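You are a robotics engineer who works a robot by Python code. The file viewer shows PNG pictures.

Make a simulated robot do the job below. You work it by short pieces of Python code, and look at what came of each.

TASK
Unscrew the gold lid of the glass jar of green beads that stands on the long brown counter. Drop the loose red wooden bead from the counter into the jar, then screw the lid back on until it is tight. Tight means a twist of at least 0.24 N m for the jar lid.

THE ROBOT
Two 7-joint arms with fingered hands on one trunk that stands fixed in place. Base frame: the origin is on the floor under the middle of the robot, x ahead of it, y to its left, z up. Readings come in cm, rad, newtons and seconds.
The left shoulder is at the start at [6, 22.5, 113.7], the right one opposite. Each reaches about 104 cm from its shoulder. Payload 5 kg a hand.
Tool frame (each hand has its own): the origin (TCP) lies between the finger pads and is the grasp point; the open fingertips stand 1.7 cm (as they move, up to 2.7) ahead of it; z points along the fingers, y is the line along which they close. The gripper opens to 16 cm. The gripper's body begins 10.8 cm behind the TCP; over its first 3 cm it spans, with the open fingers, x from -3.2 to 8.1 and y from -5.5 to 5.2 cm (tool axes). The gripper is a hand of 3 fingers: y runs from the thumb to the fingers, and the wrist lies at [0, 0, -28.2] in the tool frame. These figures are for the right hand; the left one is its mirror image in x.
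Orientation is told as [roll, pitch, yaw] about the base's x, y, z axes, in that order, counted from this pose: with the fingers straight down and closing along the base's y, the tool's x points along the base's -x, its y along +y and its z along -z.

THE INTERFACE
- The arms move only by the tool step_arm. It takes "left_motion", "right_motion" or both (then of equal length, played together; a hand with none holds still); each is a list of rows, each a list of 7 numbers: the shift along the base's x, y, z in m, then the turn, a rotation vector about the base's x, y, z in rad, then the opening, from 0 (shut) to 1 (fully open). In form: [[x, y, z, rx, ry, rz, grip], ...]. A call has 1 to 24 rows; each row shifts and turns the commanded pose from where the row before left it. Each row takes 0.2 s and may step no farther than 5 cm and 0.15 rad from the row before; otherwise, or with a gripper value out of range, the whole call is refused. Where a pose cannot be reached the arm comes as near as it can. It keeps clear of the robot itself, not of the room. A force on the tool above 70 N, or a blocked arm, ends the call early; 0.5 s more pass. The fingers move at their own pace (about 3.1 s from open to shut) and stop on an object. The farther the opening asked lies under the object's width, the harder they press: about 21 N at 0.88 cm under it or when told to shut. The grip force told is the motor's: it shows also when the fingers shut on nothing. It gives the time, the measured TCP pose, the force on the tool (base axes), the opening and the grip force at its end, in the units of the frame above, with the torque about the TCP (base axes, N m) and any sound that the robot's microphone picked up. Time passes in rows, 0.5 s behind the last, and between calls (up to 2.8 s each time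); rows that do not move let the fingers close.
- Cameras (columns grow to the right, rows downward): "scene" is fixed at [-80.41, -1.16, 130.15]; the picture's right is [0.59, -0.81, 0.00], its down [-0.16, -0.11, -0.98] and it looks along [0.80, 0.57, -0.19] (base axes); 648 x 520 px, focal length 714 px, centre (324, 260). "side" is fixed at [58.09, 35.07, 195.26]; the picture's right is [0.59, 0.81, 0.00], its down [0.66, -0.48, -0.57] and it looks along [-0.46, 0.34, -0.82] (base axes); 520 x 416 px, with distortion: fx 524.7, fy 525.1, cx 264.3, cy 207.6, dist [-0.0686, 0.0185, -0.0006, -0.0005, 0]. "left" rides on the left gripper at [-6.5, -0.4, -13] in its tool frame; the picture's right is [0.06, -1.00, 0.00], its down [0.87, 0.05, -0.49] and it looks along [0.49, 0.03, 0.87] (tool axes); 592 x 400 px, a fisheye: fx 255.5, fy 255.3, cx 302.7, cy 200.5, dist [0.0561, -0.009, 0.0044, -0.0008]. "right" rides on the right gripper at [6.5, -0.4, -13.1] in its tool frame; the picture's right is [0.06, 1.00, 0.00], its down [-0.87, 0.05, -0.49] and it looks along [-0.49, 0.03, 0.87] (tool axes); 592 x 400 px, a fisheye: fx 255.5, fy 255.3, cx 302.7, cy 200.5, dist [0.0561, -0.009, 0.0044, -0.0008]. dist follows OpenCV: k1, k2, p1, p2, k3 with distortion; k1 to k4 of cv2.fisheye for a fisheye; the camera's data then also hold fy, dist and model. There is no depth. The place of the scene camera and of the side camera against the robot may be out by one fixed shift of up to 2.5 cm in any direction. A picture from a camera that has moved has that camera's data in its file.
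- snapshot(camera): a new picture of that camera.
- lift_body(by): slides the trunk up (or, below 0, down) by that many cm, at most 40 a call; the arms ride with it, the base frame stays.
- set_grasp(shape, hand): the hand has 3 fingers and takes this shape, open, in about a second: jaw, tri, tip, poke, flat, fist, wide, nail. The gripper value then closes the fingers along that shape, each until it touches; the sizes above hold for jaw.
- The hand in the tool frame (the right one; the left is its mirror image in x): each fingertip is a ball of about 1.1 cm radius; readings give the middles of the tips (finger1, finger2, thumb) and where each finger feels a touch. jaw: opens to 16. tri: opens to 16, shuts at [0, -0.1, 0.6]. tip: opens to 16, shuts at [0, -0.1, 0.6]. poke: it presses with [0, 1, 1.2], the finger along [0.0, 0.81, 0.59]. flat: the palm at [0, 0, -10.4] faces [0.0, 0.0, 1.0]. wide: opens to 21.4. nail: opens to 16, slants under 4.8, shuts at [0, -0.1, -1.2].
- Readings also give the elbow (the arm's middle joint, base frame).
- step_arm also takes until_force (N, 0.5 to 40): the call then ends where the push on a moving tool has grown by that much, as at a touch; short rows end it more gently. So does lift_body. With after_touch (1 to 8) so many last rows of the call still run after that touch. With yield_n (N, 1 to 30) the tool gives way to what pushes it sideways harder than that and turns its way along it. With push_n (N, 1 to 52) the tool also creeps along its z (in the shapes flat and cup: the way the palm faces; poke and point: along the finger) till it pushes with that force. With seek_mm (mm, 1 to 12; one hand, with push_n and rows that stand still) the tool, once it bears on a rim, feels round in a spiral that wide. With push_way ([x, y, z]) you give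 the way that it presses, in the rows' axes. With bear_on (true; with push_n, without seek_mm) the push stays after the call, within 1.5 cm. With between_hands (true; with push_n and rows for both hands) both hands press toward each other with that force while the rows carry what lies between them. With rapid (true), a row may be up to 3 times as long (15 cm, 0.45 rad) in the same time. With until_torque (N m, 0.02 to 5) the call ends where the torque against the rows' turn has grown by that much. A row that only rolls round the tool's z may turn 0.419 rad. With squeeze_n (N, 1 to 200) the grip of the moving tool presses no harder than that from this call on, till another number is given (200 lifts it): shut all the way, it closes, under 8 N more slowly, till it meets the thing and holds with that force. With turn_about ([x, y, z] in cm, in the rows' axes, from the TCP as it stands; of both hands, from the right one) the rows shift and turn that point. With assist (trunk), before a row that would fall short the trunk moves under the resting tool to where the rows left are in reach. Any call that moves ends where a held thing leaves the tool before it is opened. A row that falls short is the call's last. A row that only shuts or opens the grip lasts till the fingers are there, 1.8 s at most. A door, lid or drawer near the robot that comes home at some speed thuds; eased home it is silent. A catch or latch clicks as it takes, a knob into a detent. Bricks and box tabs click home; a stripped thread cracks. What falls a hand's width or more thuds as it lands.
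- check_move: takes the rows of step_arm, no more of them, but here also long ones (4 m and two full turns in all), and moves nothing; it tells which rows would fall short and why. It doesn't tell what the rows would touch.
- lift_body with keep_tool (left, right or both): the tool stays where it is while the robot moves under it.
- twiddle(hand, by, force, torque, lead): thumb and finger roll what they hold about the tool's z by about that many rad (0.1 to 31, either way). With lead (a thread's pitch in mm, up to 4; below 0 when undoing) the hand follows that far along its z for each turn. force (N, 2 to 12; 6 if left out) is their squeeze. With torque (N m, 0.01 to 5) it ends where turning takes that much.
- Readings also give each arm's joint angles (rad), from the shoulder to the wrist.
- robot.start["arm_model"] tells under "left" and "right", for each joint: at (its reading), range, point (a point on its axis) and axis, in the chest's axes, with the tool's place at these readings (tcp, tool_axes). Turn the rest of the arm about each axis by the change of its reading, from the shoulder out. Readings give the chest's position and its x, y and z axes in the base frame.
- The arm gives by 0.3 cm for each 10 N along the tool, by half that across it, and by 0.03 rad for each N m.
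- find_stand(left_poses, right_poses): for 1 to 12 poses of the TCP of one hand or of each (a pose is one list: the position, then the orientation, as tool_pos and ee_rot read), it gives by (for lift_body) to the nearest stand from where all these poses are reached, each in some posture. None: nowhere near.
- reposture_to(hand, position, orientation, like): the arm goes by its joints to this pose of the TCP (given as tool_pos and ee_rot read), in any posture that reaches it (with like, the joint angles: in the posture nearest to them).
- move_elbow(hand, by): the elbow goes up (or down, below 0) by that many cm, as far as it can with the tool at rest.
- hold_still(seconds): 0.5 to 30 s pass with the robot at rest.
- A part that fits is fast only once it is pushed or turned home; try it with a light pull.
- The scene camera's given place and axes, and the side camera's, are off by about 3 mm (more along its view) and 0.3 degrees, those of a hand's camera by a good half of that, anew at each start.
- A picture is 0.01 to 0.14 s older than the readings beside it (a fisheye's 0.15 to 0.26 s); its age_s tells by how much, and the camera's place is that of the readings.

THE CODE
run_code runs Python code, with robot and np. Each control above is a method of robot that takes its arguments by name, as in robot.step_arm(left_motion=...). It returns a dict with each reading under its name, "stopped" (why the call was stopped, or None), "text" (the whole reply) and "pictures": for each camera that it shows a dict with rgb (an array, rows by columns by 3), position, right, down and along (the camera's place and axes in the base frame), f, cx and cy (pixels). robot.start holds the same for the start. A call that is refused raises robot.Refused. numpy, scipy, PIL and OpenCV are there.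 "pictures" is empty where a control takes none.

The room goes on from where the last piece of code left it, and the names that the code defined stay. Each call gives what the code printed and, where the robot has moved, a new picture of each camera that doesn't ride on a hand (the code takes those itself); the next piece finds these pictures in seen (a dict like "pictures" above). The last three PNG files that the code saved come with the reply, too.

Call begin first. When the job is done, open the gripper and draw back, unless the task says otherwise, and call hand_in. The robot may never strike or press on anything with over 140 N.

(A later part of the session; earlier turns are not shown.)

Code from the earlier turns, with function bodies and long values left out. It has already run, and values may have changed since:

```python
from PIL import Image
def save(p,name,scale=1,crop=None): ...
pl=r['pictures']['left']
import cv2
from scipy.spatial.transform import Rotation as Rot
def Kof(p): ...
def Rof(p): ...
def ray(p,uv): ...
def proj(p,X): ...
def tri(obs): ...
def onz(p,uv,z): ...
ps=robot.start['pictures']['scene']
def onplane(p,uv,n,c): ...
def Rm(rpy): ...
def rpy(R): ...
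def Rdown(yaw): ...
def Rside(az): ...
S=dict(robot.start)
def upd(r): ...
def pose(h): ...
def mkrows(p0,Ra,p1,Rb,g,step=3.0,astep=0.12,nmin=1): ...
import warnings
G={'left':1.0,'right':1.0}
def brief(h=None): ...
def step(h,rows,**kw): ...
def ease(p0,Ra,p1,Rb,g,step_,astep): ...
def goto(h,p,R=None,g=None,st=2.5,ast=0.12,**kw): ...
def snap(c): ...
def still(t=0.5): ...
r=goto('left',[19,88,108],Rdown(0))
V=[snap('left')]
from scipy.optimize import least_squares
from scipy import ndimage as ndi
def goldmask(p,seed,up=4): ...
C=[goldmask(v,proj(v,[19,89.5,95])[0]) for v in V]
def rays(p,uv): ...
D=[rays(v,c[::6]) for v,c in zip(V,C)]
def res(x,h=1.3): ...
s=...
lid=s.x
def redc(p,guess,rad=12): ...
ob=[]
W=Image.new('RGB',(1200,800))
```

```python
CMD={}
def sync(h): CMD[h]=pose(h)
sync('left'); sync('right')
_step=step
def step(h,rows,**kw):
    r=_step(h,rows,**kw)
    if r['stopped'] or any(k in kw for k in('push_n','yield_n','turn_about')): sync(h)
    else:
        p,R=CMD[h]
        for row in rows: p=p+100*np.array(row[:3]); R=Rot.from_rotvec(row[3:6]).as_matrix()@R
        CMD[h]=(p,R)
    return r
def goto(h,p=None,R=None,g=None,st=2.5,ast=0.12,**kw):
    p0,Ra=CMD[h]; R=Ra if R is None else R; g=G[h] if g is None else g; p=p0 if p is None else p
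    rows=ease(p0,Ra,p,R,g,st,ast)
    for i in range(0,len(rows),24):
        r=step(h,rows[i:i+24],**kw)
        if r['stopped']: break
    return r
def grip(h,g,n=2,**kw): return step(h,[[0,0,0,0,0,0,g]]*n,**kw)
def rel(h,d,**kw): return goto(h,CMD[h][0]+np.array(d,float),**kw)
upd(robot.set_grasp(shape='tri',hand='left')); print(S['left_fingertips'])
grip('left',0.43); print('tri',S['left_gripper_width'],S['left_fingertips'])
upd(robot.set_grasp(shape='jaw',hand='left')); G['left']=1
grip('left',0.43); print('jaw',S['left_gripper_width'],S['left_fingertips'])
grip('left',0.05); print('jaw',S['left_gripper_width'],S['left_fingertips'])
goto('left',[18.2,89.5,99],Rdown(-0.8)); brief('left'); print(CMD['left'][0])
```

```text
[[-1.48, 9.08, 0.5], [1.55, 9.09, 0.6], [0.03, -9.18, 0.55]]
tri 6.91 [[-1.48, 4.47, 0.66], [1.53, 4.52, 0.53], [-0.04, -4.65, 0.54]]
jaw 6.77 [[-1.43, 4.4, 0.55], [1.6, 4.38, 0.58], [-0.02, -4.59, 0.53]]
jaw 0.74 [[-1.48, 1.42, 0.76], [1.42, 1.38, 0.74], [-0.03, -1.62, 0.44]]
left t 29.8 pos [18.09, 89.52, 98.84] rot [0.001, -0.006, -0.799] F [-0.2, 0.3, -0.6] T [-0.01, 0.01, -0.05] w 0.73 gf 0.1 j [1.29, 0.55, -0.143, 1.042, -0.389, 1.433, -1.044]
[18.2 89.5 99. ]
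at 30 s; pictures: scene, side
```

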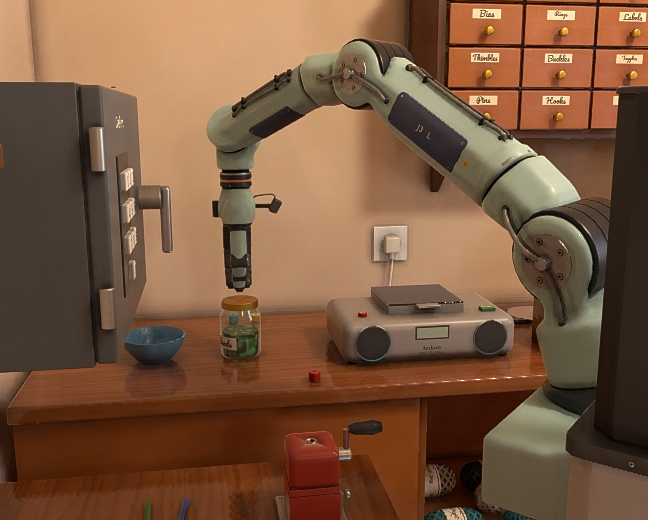

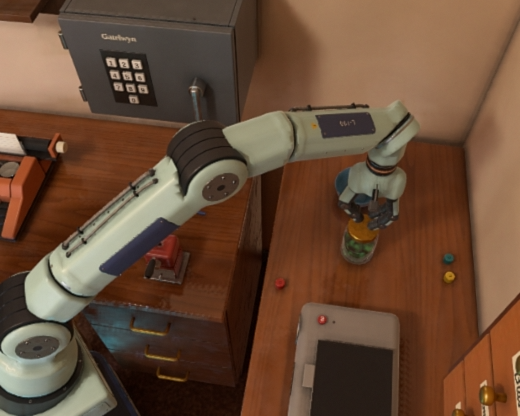

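```python
r=step('left',[[0,0,-0.0015,0,0,0,0.05]]*22,until_force=2.5); print(r['text'])
r=still(1); brief('left'); print(S['left_fingertips'])
pT=snap('left'); save(pT,'l.png',2)
touch_lid=pose('left')[0]
rel('left',[0,0,6]); 
goto('left',[10,80,102.5]); goto('left',[10,80,88.5])
r=step('left',[[0,0,-0.0015,0,0,0,0.05]]*24,until_force=2.5); brief('left')
r=still(1); brief('left'); print(S['left_fingertips'])
touch_ctr=pose('left')[0]
rel('left',[0,0,4]); still(1); brief('left')
```

```text
STOPPED: stopped in row 16 (left hand): the force on the tool changed by as much as was asked; the commanded pose now lies on the row's line, as far along as the tool got
time: 33.5
left_tool_pos: [18.17, 89.37, 96.91]
left_ee_rot: [0.001, -0.004, -0.802]
left_ft_force: [0.5, -0.2, 0.6]
left_torque: [-0.04, 0.01, 0.01]
left_gripper_width: 0.82
left_finger_force: 0.1
left_shape: jaw
left_fingertips: [[-1.48, 1.42, 0.76], [1.51, 1.45, 0.66], [-0.03, -1.62, 0.44]]
left_touch: [[-0.96, 1.13, 1.83], -, [0.54, -1.83, 1.9]]
left_joint angles: [1.293, 0.565, -0.14, 1.07, -0.368, 1.379, -1.025]
left_elbow: [12.24, 55.91, 135.49]
right_tool_pos: [53.02, 4.8, 117.75]
right_ee_rot: [0.002, -0.001, -0.001]
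right_ft_force: [-0.5, 0.4, 0.1]
right_torque: [0.02, 0.0, -0.01]
right_gripper_width: 15.96
right_finger_force: 0.0
right_shape: jaw
right_fingertips: [[1.48, 9.05, 0.69], [-1.5, 9.05, 0.67], [-0.04, -9.12, 0.45]]
right_joint angles: [-0.379, 0.627, 0.454, 1.386, -1.051, 1.765, -1.199]
right_elbow: [30.13, -22.29, 146.23]
left joints allow a turn about the tool's z of: [2.094, -5.411]
trunk travel left (down, up): [-52.5, 6.5]
chest position: [0.01, -0.07, 113.71]
chest axes: [[1.0, 0.0, 0.0], [0.0, 1.0, -0.0001], [0.0, 0.0001, 1.0]]
stopped in row 16 (left hand): the force on the tool changed by as much as was asked; the commanded pose now lies on the row's line, as far along as the tool got
left t 34.5 pos [18.17, 89.37, 96.91] rot [0.001, -0.004, -0.802] F [-0.3, -0.2, 1.3] T [-0.02, 0.0, -0.02] w 0.81 gf 0.2 j [1.293, 0.565, -0.14, 1.07, -0.368, 1.379, -1.025]
[[-1.49, 1.55, 0.7], [1.51, 1.45, 0.66], [-0.03, -1.62, 0.44]]
STOPPED: stopped in row 19 (left hand): the force on the tool changed by as much as was asked; the commanded pose now lies on the row's line, as far along as the tool got
left t 44.2 pos [9.89, 80.22, 85.87] rot [0.001, -0.004, -0.802] F [-0.2, -1.2, 0.3] T [0.01, -0.01, 0.02] w 0.76 gf 0.1 j [1.381, 0.469, -0.164, 1.62, -0.126, 0.827, -1.019]
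left t 45.2 pos [9.89, 80.22, 85.87] rot [0.001, -0.004, -0.802] F [0.8, 0.3, 0.6] T [0.0, 0.01, 0.0] w 0.75 gf 0.1 j [1.381, 0.469, -0.164, 1.62, -0.126, 0.826, -1.019]
[[-1.49, 1.55, 0.7], [1.51, 1.45, 0.66], [-0.03, -1.62, 0.44]]
left t 47.1 pos [9.99, 80.15, 89.83] rot [0.001, -0.004, -0.802] F [-0.6, 0.1, -0.1] T [-0.02, 0.0, 0.01] w 0.76 gf 0.1 j [1.367, 0.405, -0.176, 1.613, -0.162, 0.911, -1.033]
at 47 s; pictures: scene, side, l.png
```

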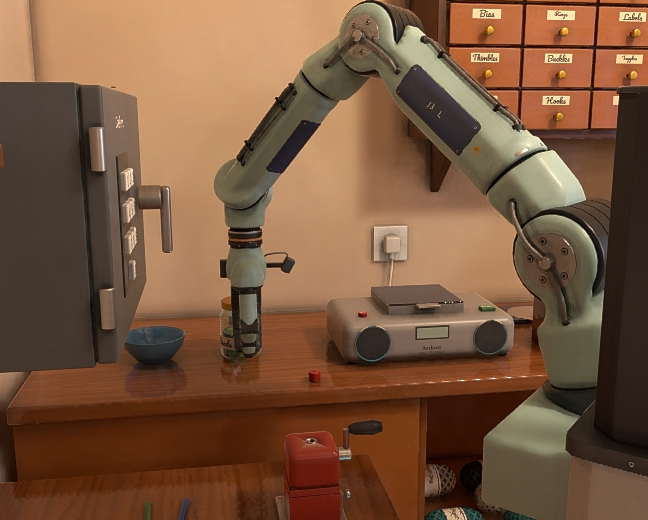

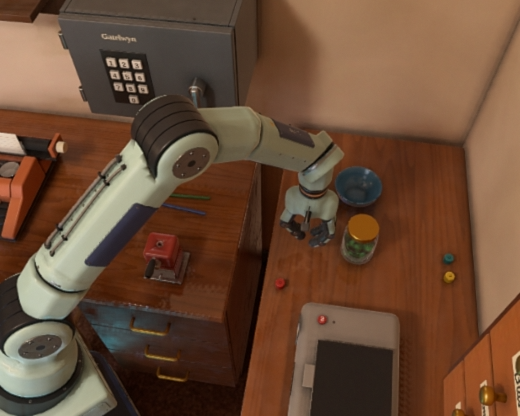

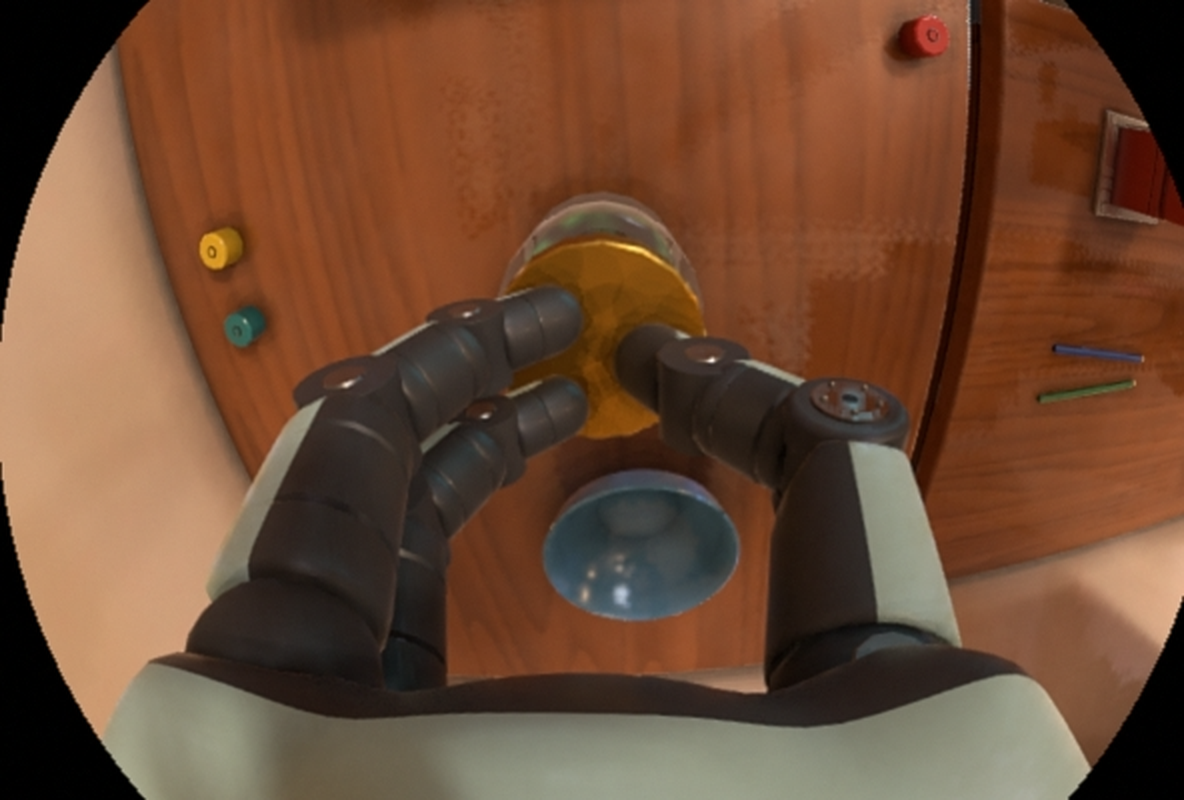

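```python
ZC=84.13; ZL=95.17
goto('left',[10,80,102]); goto('left',[18.2,89.5,101],Rdown(-0.8),g=0.62)
RS=Rside(np.radians(90)); WS=np.array([33,52,103.])
rows=ease(*CMD['right'],WS+[2,-16,1],RS,1,3,0.12); print(len(rows))
print(robot.check_move(right_motion=rows)['text'])
r=goto('right',WS+[2,-16,1],RS,st=3); brief(); print(S['right_elbow'])
save(snap('right'),'r.png',2)
```

```text
20
every row is in reach
right fingertips at the last pose, as now bent (base frame): [[43.9, 36.6, 105.5], [43.9, 36.6, 102.5], [25.7, 36.4, 104.0]]
left t 55.6 pos [18.46, 89.42, 101.13] rot [0.0, 0.002, -0.793] F [0.1, -0.4, -0.2] T [0.0, 0.01, 0.01] w 9.81 gf 0.2 j [1.25, 0.532, -0.202, 1.019, -0.386, 1.487, -1.065]
right t 55.6 pos [34.83, 35.78, 103.9] rot [-1.688, 1.568, 3.024] F [0.2, -0.7, 0.2] T [0.02, 0.0, -0.02] w 15.97 gf 0.0 j [0.321, 1.833, 1.176, 2.155, 0.201, -0.447, -0.319]
[43.42, -26.59, 99.33]
at 56 s; pictures: scene, side, r.png
```

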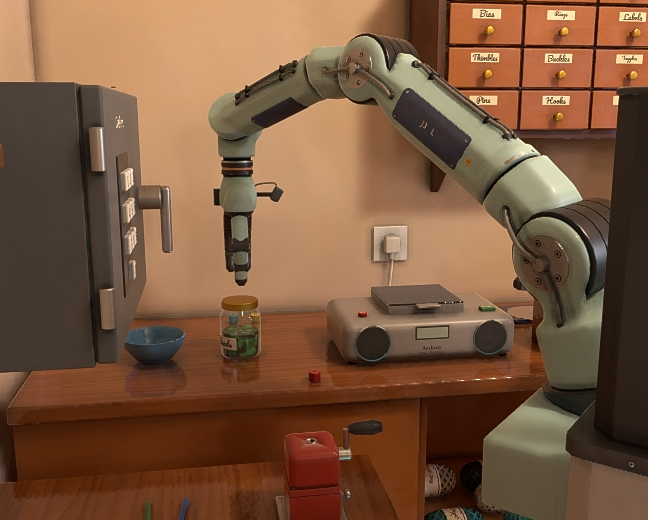

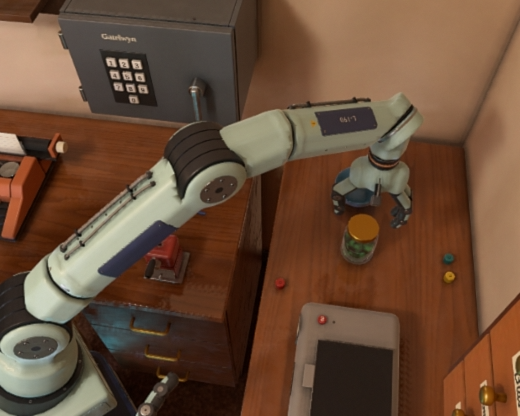

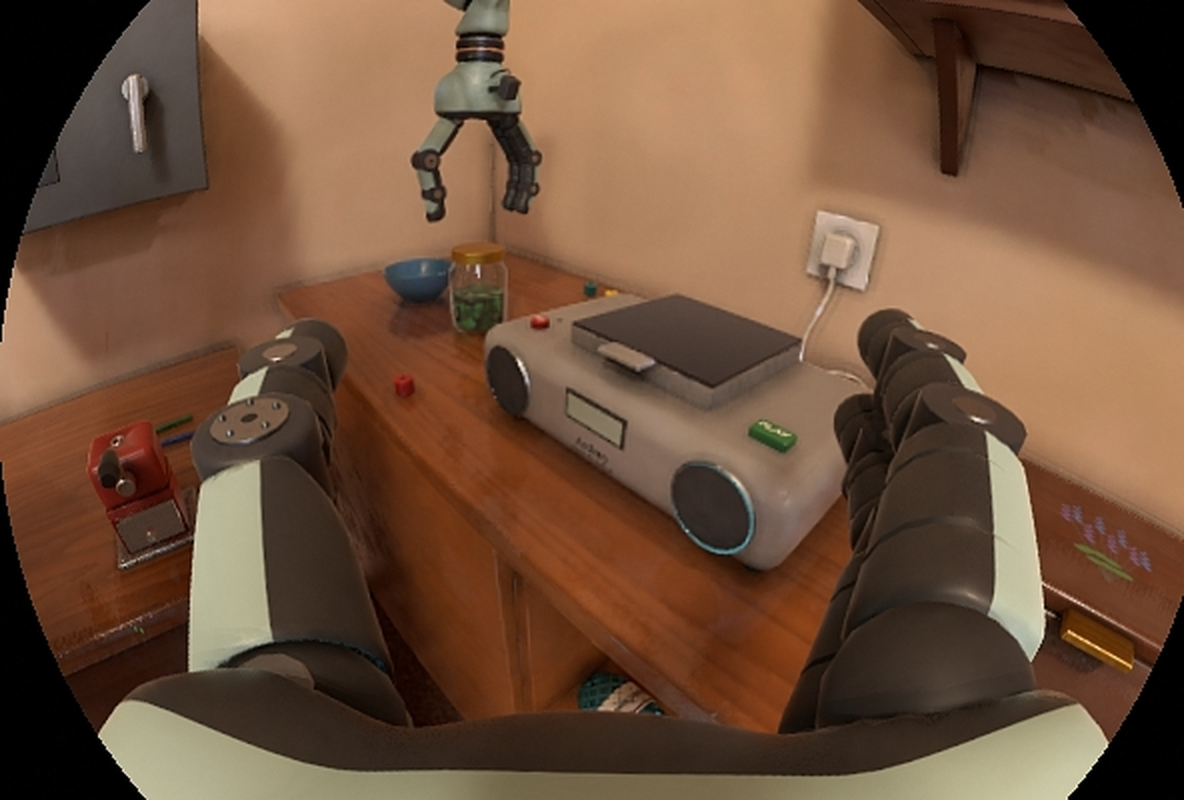

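```python
goto('left',[18.2,89.5,95.25],st=1.2); still(); brief('left')
a=snap('left'); b=snap('right'); c=snap('scene')
save(a,'l.png',4,(150,70,450,290)); save(b,'r.png',8,(190,70,290,180)); save(c,'a.png',8,(190,250,290,370))
def tool(h,X):
    p,R=pose(h); return (np.array(X)-p)@R
def fitcircle(p,c,z,R=None):
    d=rays(p,c); P=p['position']+d*((z-p['position'][2])/d[:,2])[:,None]
    s=least_squares(lambda x:np.hypot(P[:,0]-x[0],P[:,1]-x[1])-(R or x[2]),[*P[:,:2].mean(0),3.4],loss='soft_l1',f_scale=0.03)
    return s.x,np.std(s.fun)
cc=goldmask(a,proj(a,[18.2,89.5,ZL])[0]); x,e=fitcircle(a,cc[::4],ZL); print(x,e,tool('left',[x[0],x[1],ZL]))
```

```text
left t 57.8 pos [18.28, 89.26, 95.23] rot [0.0, 0.002, -0.793] F [0.6, 0.1, -0.4] T [0.0, 0.02, 0.03] w 9.82 gf 0.1 j [1.26, 0.578, -0.194, 1.094, -0.325, 1.333, -1.014]
[18.443 89.341  3.271] 0.03974308390975779 [-0.057  0.173  0.06 ]
at 58 s; pictures: scene, side, l.png, r.png, a.png
```

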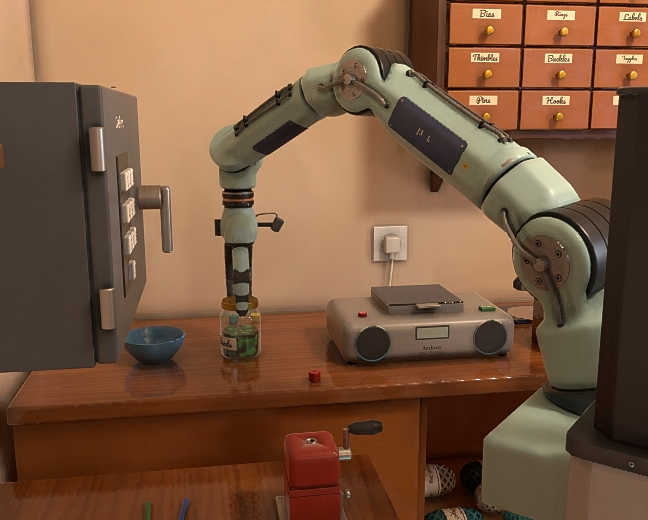

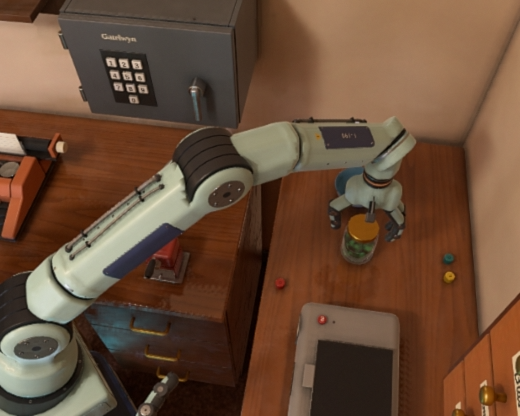

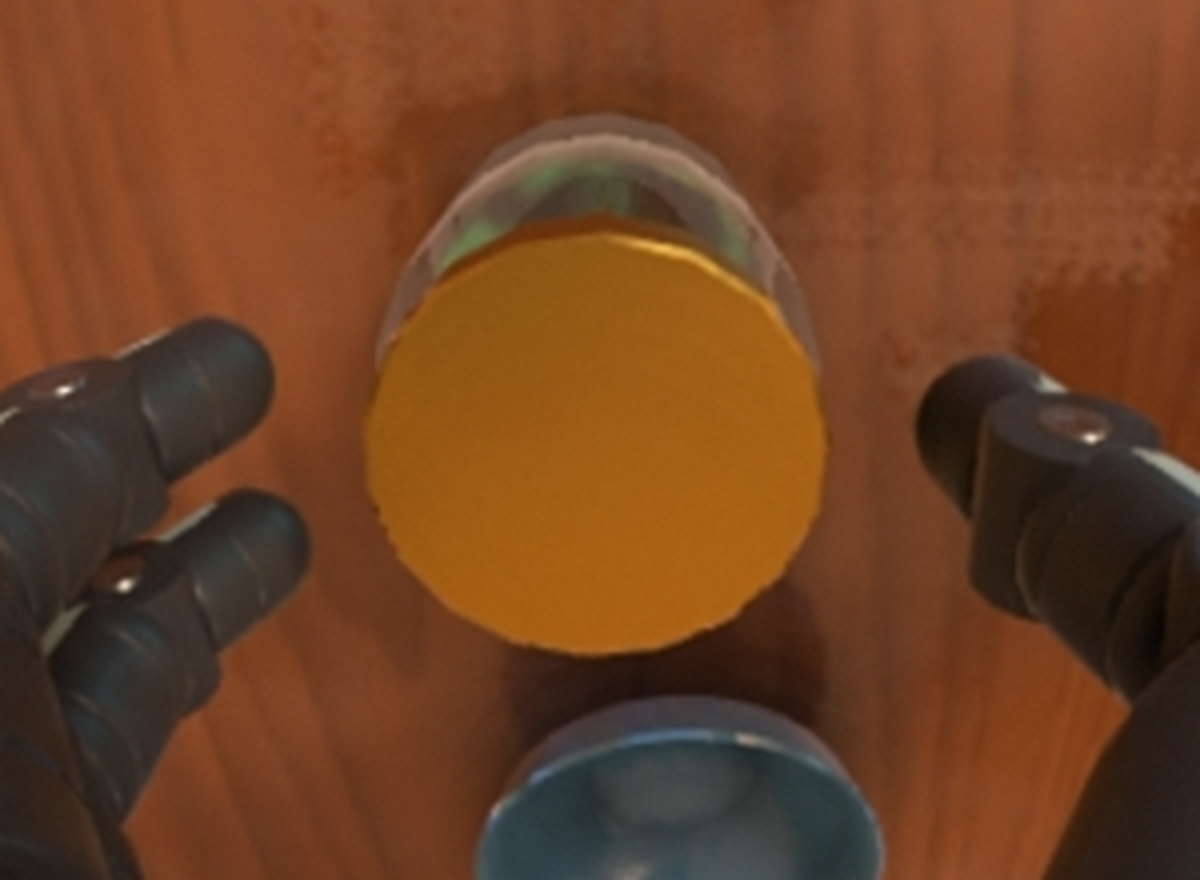

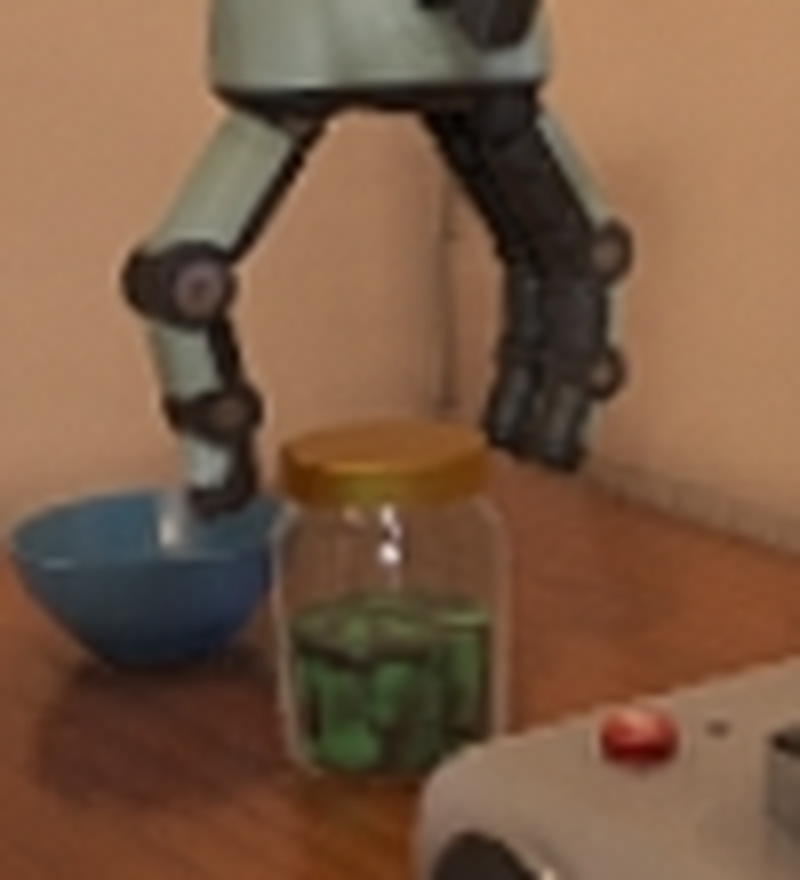

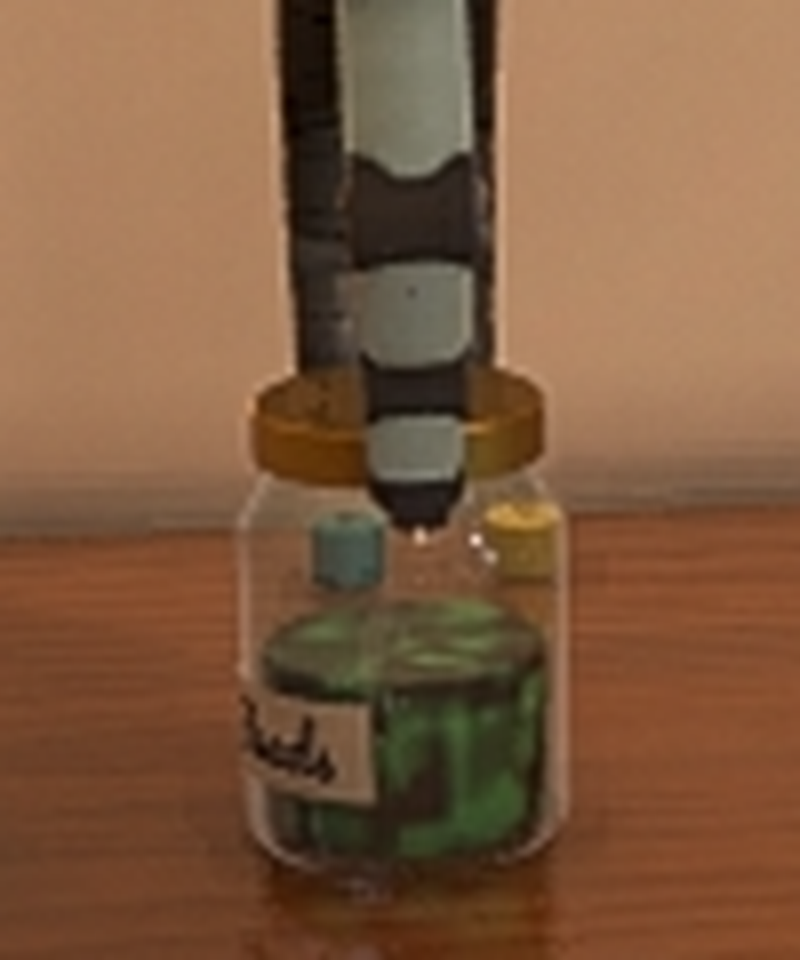

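```python
scene0=ps
r=step('left',[[0,0,0,0,0,0,g] for g in (0.52,0.46,0.42,0.38,0.3,0.0,0.0)]); print(r['text'])
still(1); brief('left'); HOME=(CMD['left'][0].copy(),CMD['left'][1].copy())
a=snap('left'); save(a,'l.png',4,(150,70,450,290))
rel('left',[0,0,1.5],st=0.5); r=still(2); brief('left'); print(S.get('left_touch'),S['left_fingertips'])
b=snap('right'); c=snap('scene'); save(b,'r.png',8,(190,70,290,180)); save(c,'a.png',8,(190,250,290,370))
```

```text
time: 61.6
left_tool_pos: [18.28, 89.29, 95.18]
left_ee_rot: [-0.002, 0.002, -0.793]
left_ft_force: [-0.6, 0.3, -0.3]
left_mean force: [-0.45, -0.37, -0.03]
left_torque: [-0.02, 0.03, -0.03]
left_gripper_width: 6.31
left_finger_force: 21.4
left_shape: jaw
left_fingertips: [[-1.49, 4.15, 0.62], [1.48, 4.14, 0.54], [-0.11, -4.31, 0.32]]
left_touch: [[-1.36, 3.47, 0.57], [1.27, 3.55, 0.51], [-0.22, -3.49, 0.39]]
left_joint angles: [1.26, 0.579, -0.194, 1.093, -0.325, 1.335, -1.014]
left_elbow: [13.03, 55.97, 135.08]
right_tool_pos: [34.82, 35.8, 103.87]
right_ee_rot: [-1.54, 1.568, -3.108]
right_ft_force: [0.7, -0.3, -0.7]
right_mean force: [-0.07, -0.02, -0.08]
right_torque: [-0.02, 0.01, -0.01]
right_gripper_width: 15.97
right_finger_force: 0.1
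right_shape: jaw
right_fingertips: [[1.47, 9.02, 0.5], [-1.53, 8.95, 0.63], [-0.04, -9.12, 0.45]]
right_joint angles: [0.321, 1.831, 1.175, 2.155, 0.201, -0.445, -0.321]
right_elbow: [43.42, -26.49, 99.55]
left joints allow a turn about the tool's z of: [2.094, -5.411]
trunk travel left (down, up): [-52.5, 6.5]
chest position: [0.04, 0.12, 113.63]
chest axes: [[1.0, -0.0001, -0.0001], [0.0001, 1.0, -0.0005], [0.0001, 0.0005, 1.0]]
left t 62.6 pos [18.25, 89.3, 95.2] rot [0.0, 0.002, -0.793] F [0.0, -0.7, -0.2] T [-0.06, -0.02, -0.02] w 6.31 gf 20.9 j [1.26, 0.579, -0.194, 1.093, -0.325, 1.335, -1.014]
left t 66.0 pos [18.3, 89.4, 96.72] rot [0.0, 0.002, -0.793] F [-0.3, 0.1, -2.8] T [0.0, 0.01, -0.01] w 6.31 gf 21.2 j [1.257, 0.564, -0.197, 1.079, -0.339, 1.374, -1.028]
[[-1.41, 3.49, 0.5], [1.35, 3.42, 0.53], [-0.15, -3.4, 0.37]] [[-1.49, 4.15, 0.62], [1.48, 4.14, 0.54], [-0.01, -4.18, 0.43]]
at 66 s; pictures: scene, side, l.png, r.png, a.png
```

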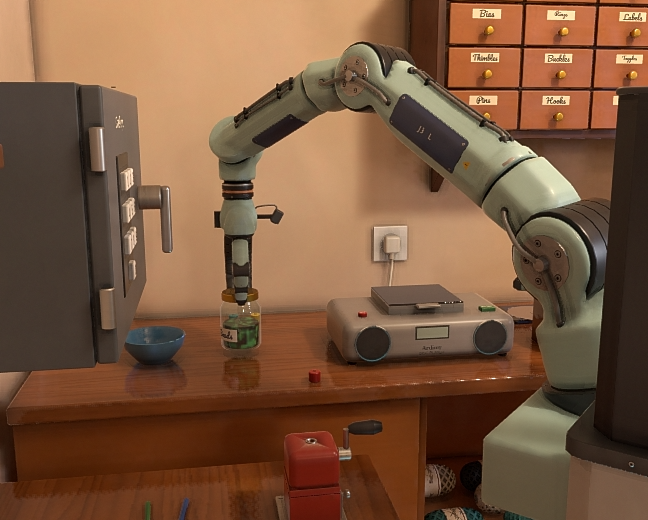

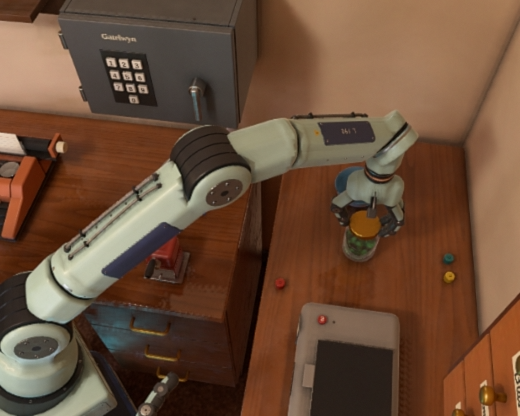

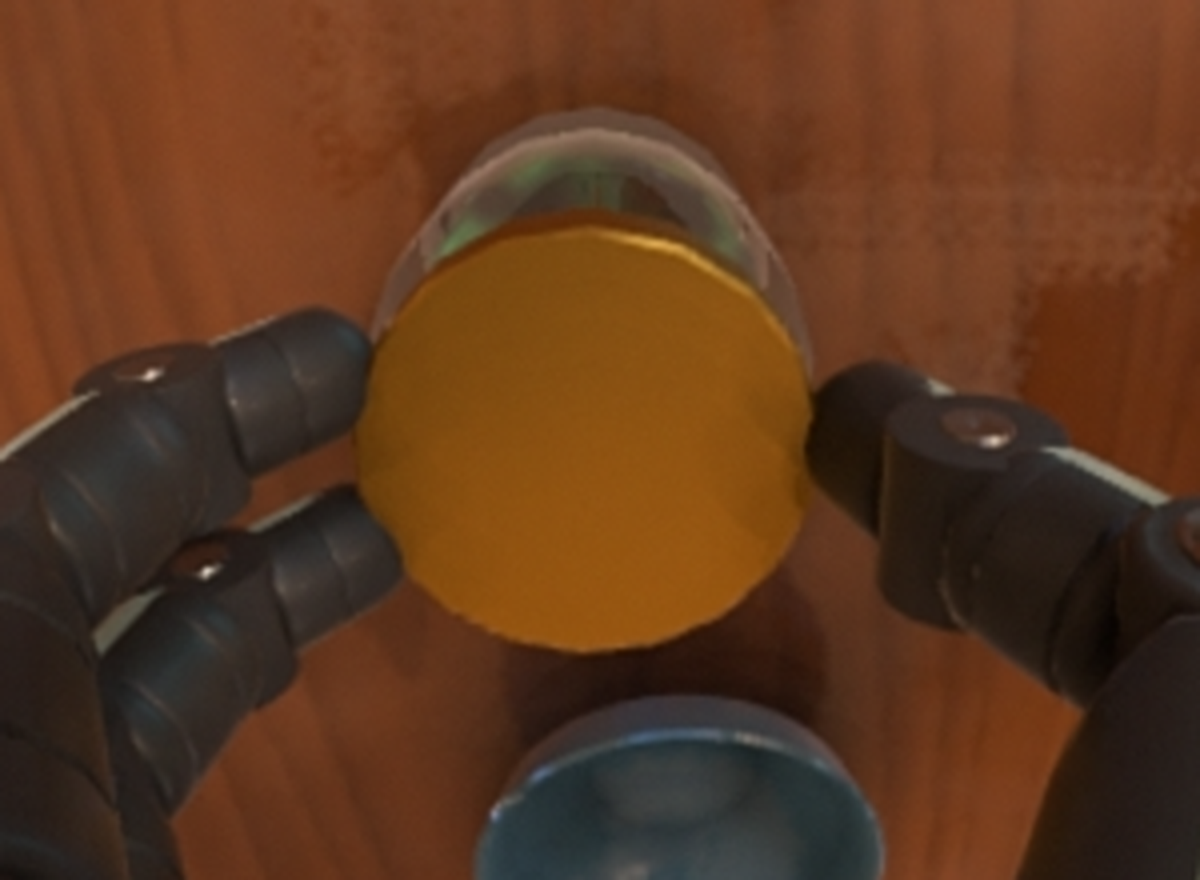

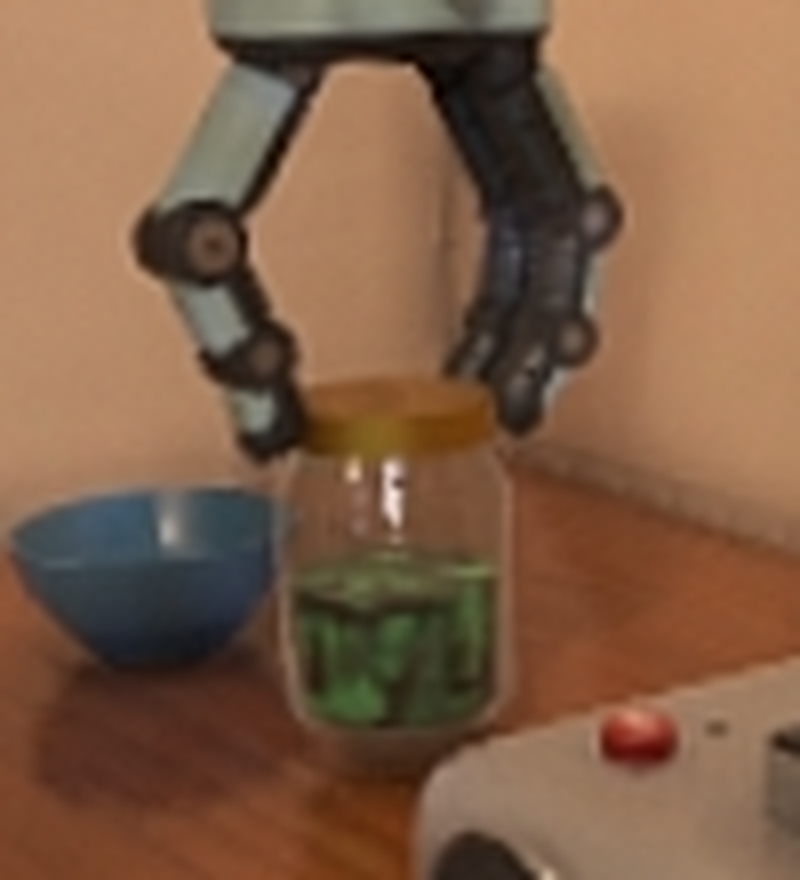

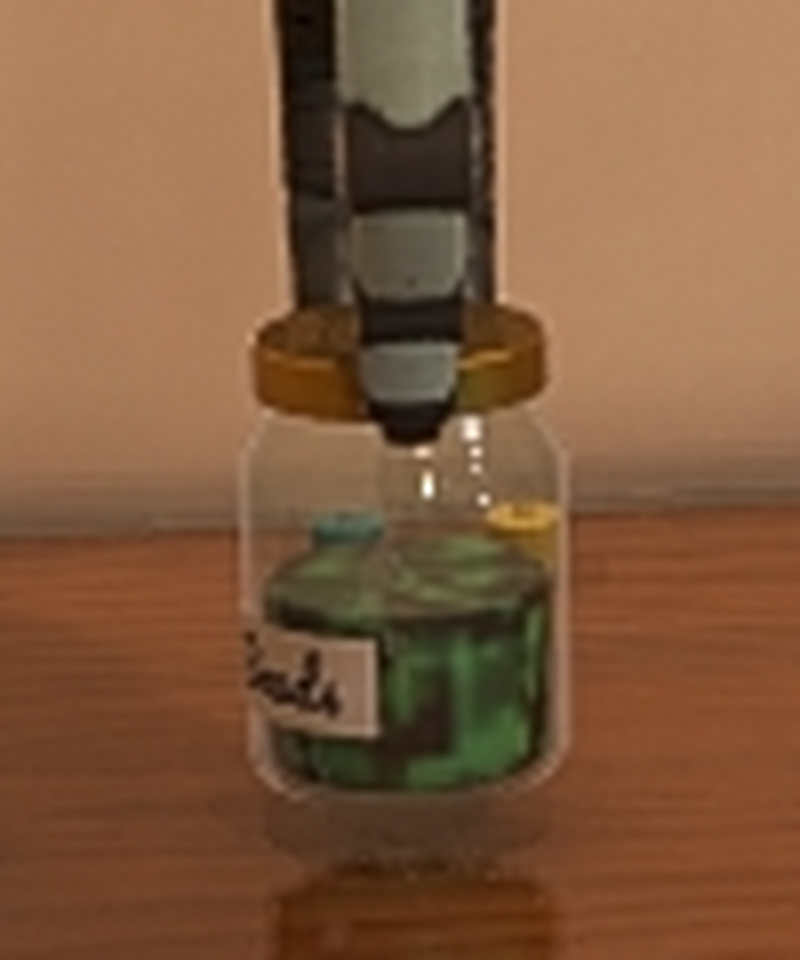

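```python
ZW=109.9
goto('left',[18.2,89.5,ZW],st=1.5); brief('left')
goto('left',[33,52,ZW],Rdown(-1.8),st=2.0); brief('left')
goto('left',[33,52,ZW],Rdown(-2.7),ast=0.12); r=still(1); brief('left'); print([l for l in r['text'].split('\n') if 'allow' in l or 'touch' in l or 'elbow' in l])
a=snap('left'); b=snap('right'); save(a,'l.png',2); save(b,'r.png',2)
```

```text
left t 68.7 pos [18.2, 89.45, 109.99] rot [0.0, 0.004, -0.793] F [0.5, -0.2, -3.4] T [-0.02, -0.02, 0.01] w 6.31 gf 20.7 j [1.234, 0.501, -0.236, 0.824, -0.496, 1.784, -1.194]
left t 73.7 pos [32.93, 51.68, 109.97] rot [0.003, 0.002, -1.795] F [0.5, 0.0, -3.5] T [0.01, -0.02, 0.01] w 6.3 gf 20.6 j [0.796, -0.143, 0.159, 2.028, -0.639, 1.244, -1.087]
left t 77.0 pos [33.16, 51.8, 110.02] rot [0.002, 0.001, -2.694] F [0.5, -0.3, -3.6] T [0.03, -0.01, 0.03] w 6.3 gf 21.0 j [0.698, -0.136, 0.075, 2.025, -0.658, 1.255, -1.969]
['left_touch: [[-1.37, 3.46, 0.51], [1.31, 3.52, 0.48], [-0.24, -3.46, 0.47]]', 'left_elbow: [4.55, 35.29, 152.03]', 'right_elbow: [43.61, -26.68, 99.73]']
at 77 s; pictures: scene, side, l.png, r.png
```

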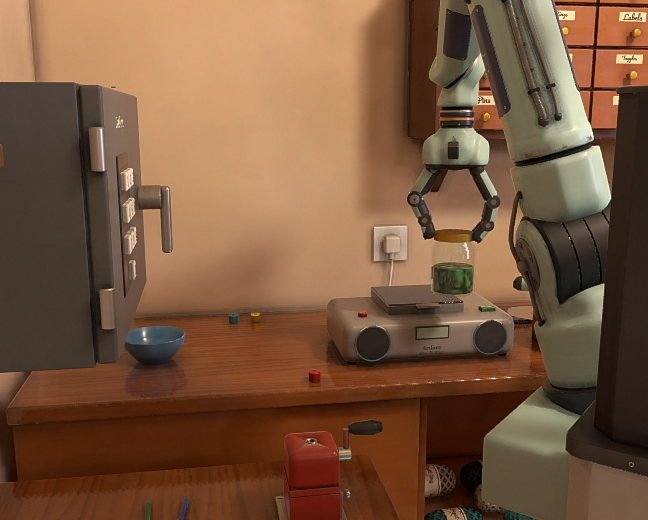

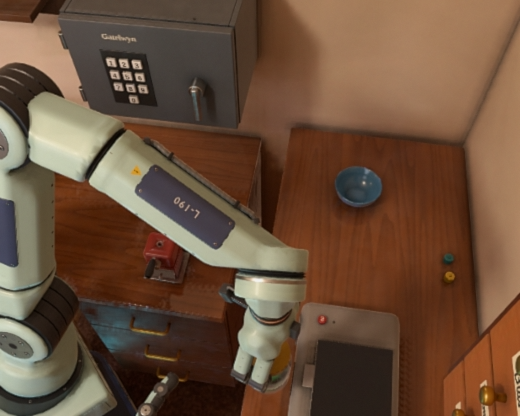

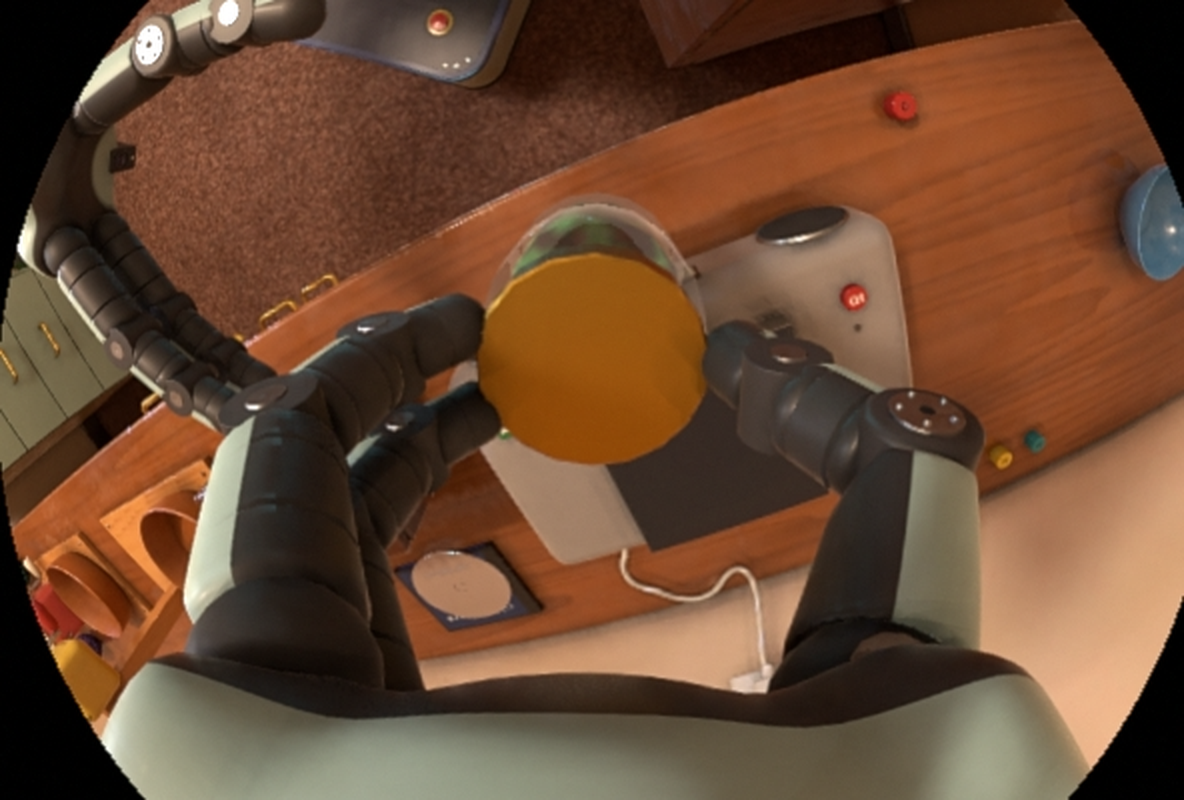

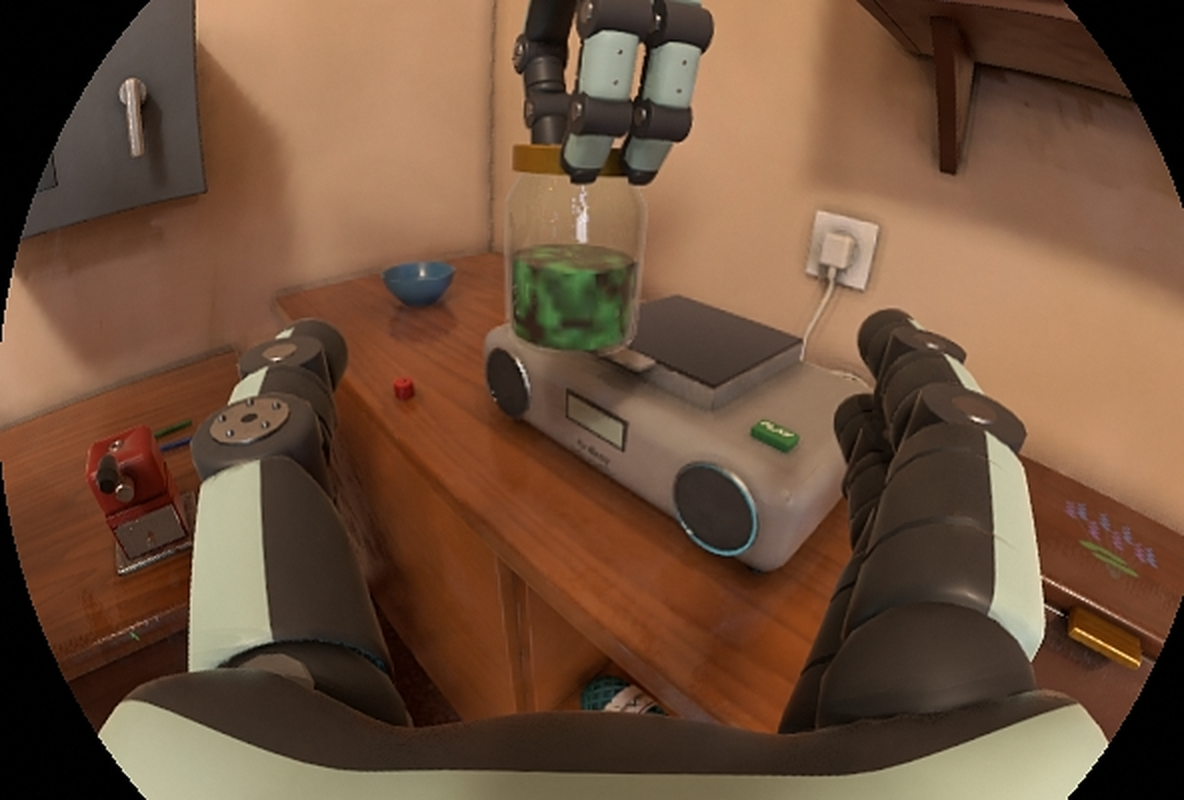

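```python
YAW0=-3.2
goto('left',[33,52,ZW],Rdown(YAW0)); brief('left')
rows=ease(*CMD['right'],[33,42,103.1],RS,0.85,2,0.12)+ease(np.array([33,42,103.1]),RS,[33,52,103.1],RS,0.85,1.5,0.12)
print(robot.check_move(right_motion=rows)['text'])
goto('right',[33,42,103.1],RS,g=0.85,st=2); brief('right')
goto('right',[33,51.9,103.1],RS,st=1.5); still(1); brief(); print(S['right_elbow'])
a=snap('left'); b=snap('right'); c=snap('scene'); save(a,'l.png',2); save(b,'r.png',2); save(c,'a.png',6,(390,170,530,320))
```

```text
left t 78.8 pos [33.16, 51.84, 110.07] rot [0.004, -0.002, 3.086] F [0.0, -0.3, -2.4] T [-0.03, 0.0, 0.02] w 6.3 gf 20.8 j [0.648, -0.134, 0.026, 2.021, -0.667, 1.26, -2.471]
every row is in reach
right fingertips at the last pose, as now bent (base frame): [[41.9, 52.5, 104.6], [41.9, 52.5, 101.6], [23.7, 52.4, 103.1]]
right t 80.5 pos [32.96, 41.9, 103.15] rot [-1.756, 1.568, 2.959] F [0.1, 0.4, 0.7] T [-0.02, -0.04, 0.01] w 13.43 gf 0.1 j [0.173, 1.918, 1.194, 2.04, 0.152, -0.501, -0.276]
left t 83.6 pos [33.16, 51.81, 110.09] rot [0.002, -0.002, 3.088] F [1.5, 1.1, -3.9] T [0.02, 0.02, 0.02] w 6.3 gf 21.1 j [0.648, -0.136, 0.028, 2.021, -0.668, 1.26, -2.468]
right t 83.6 pos [32.97, 51.7, 103.12] rot [-1.617, 1.567, 3.1] F [1.2, 0.4, -0.2] T [0.01, 0.0, 0.03] w 13.44 gf 0.0 j [-0.086, 1.937, 1.23, 1.754, 0.01, -0.443, -0.103]
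[42.48, -10.49, 101.66]
at 84 s; pictures: scene, side, l.png, r.png, a.png
```

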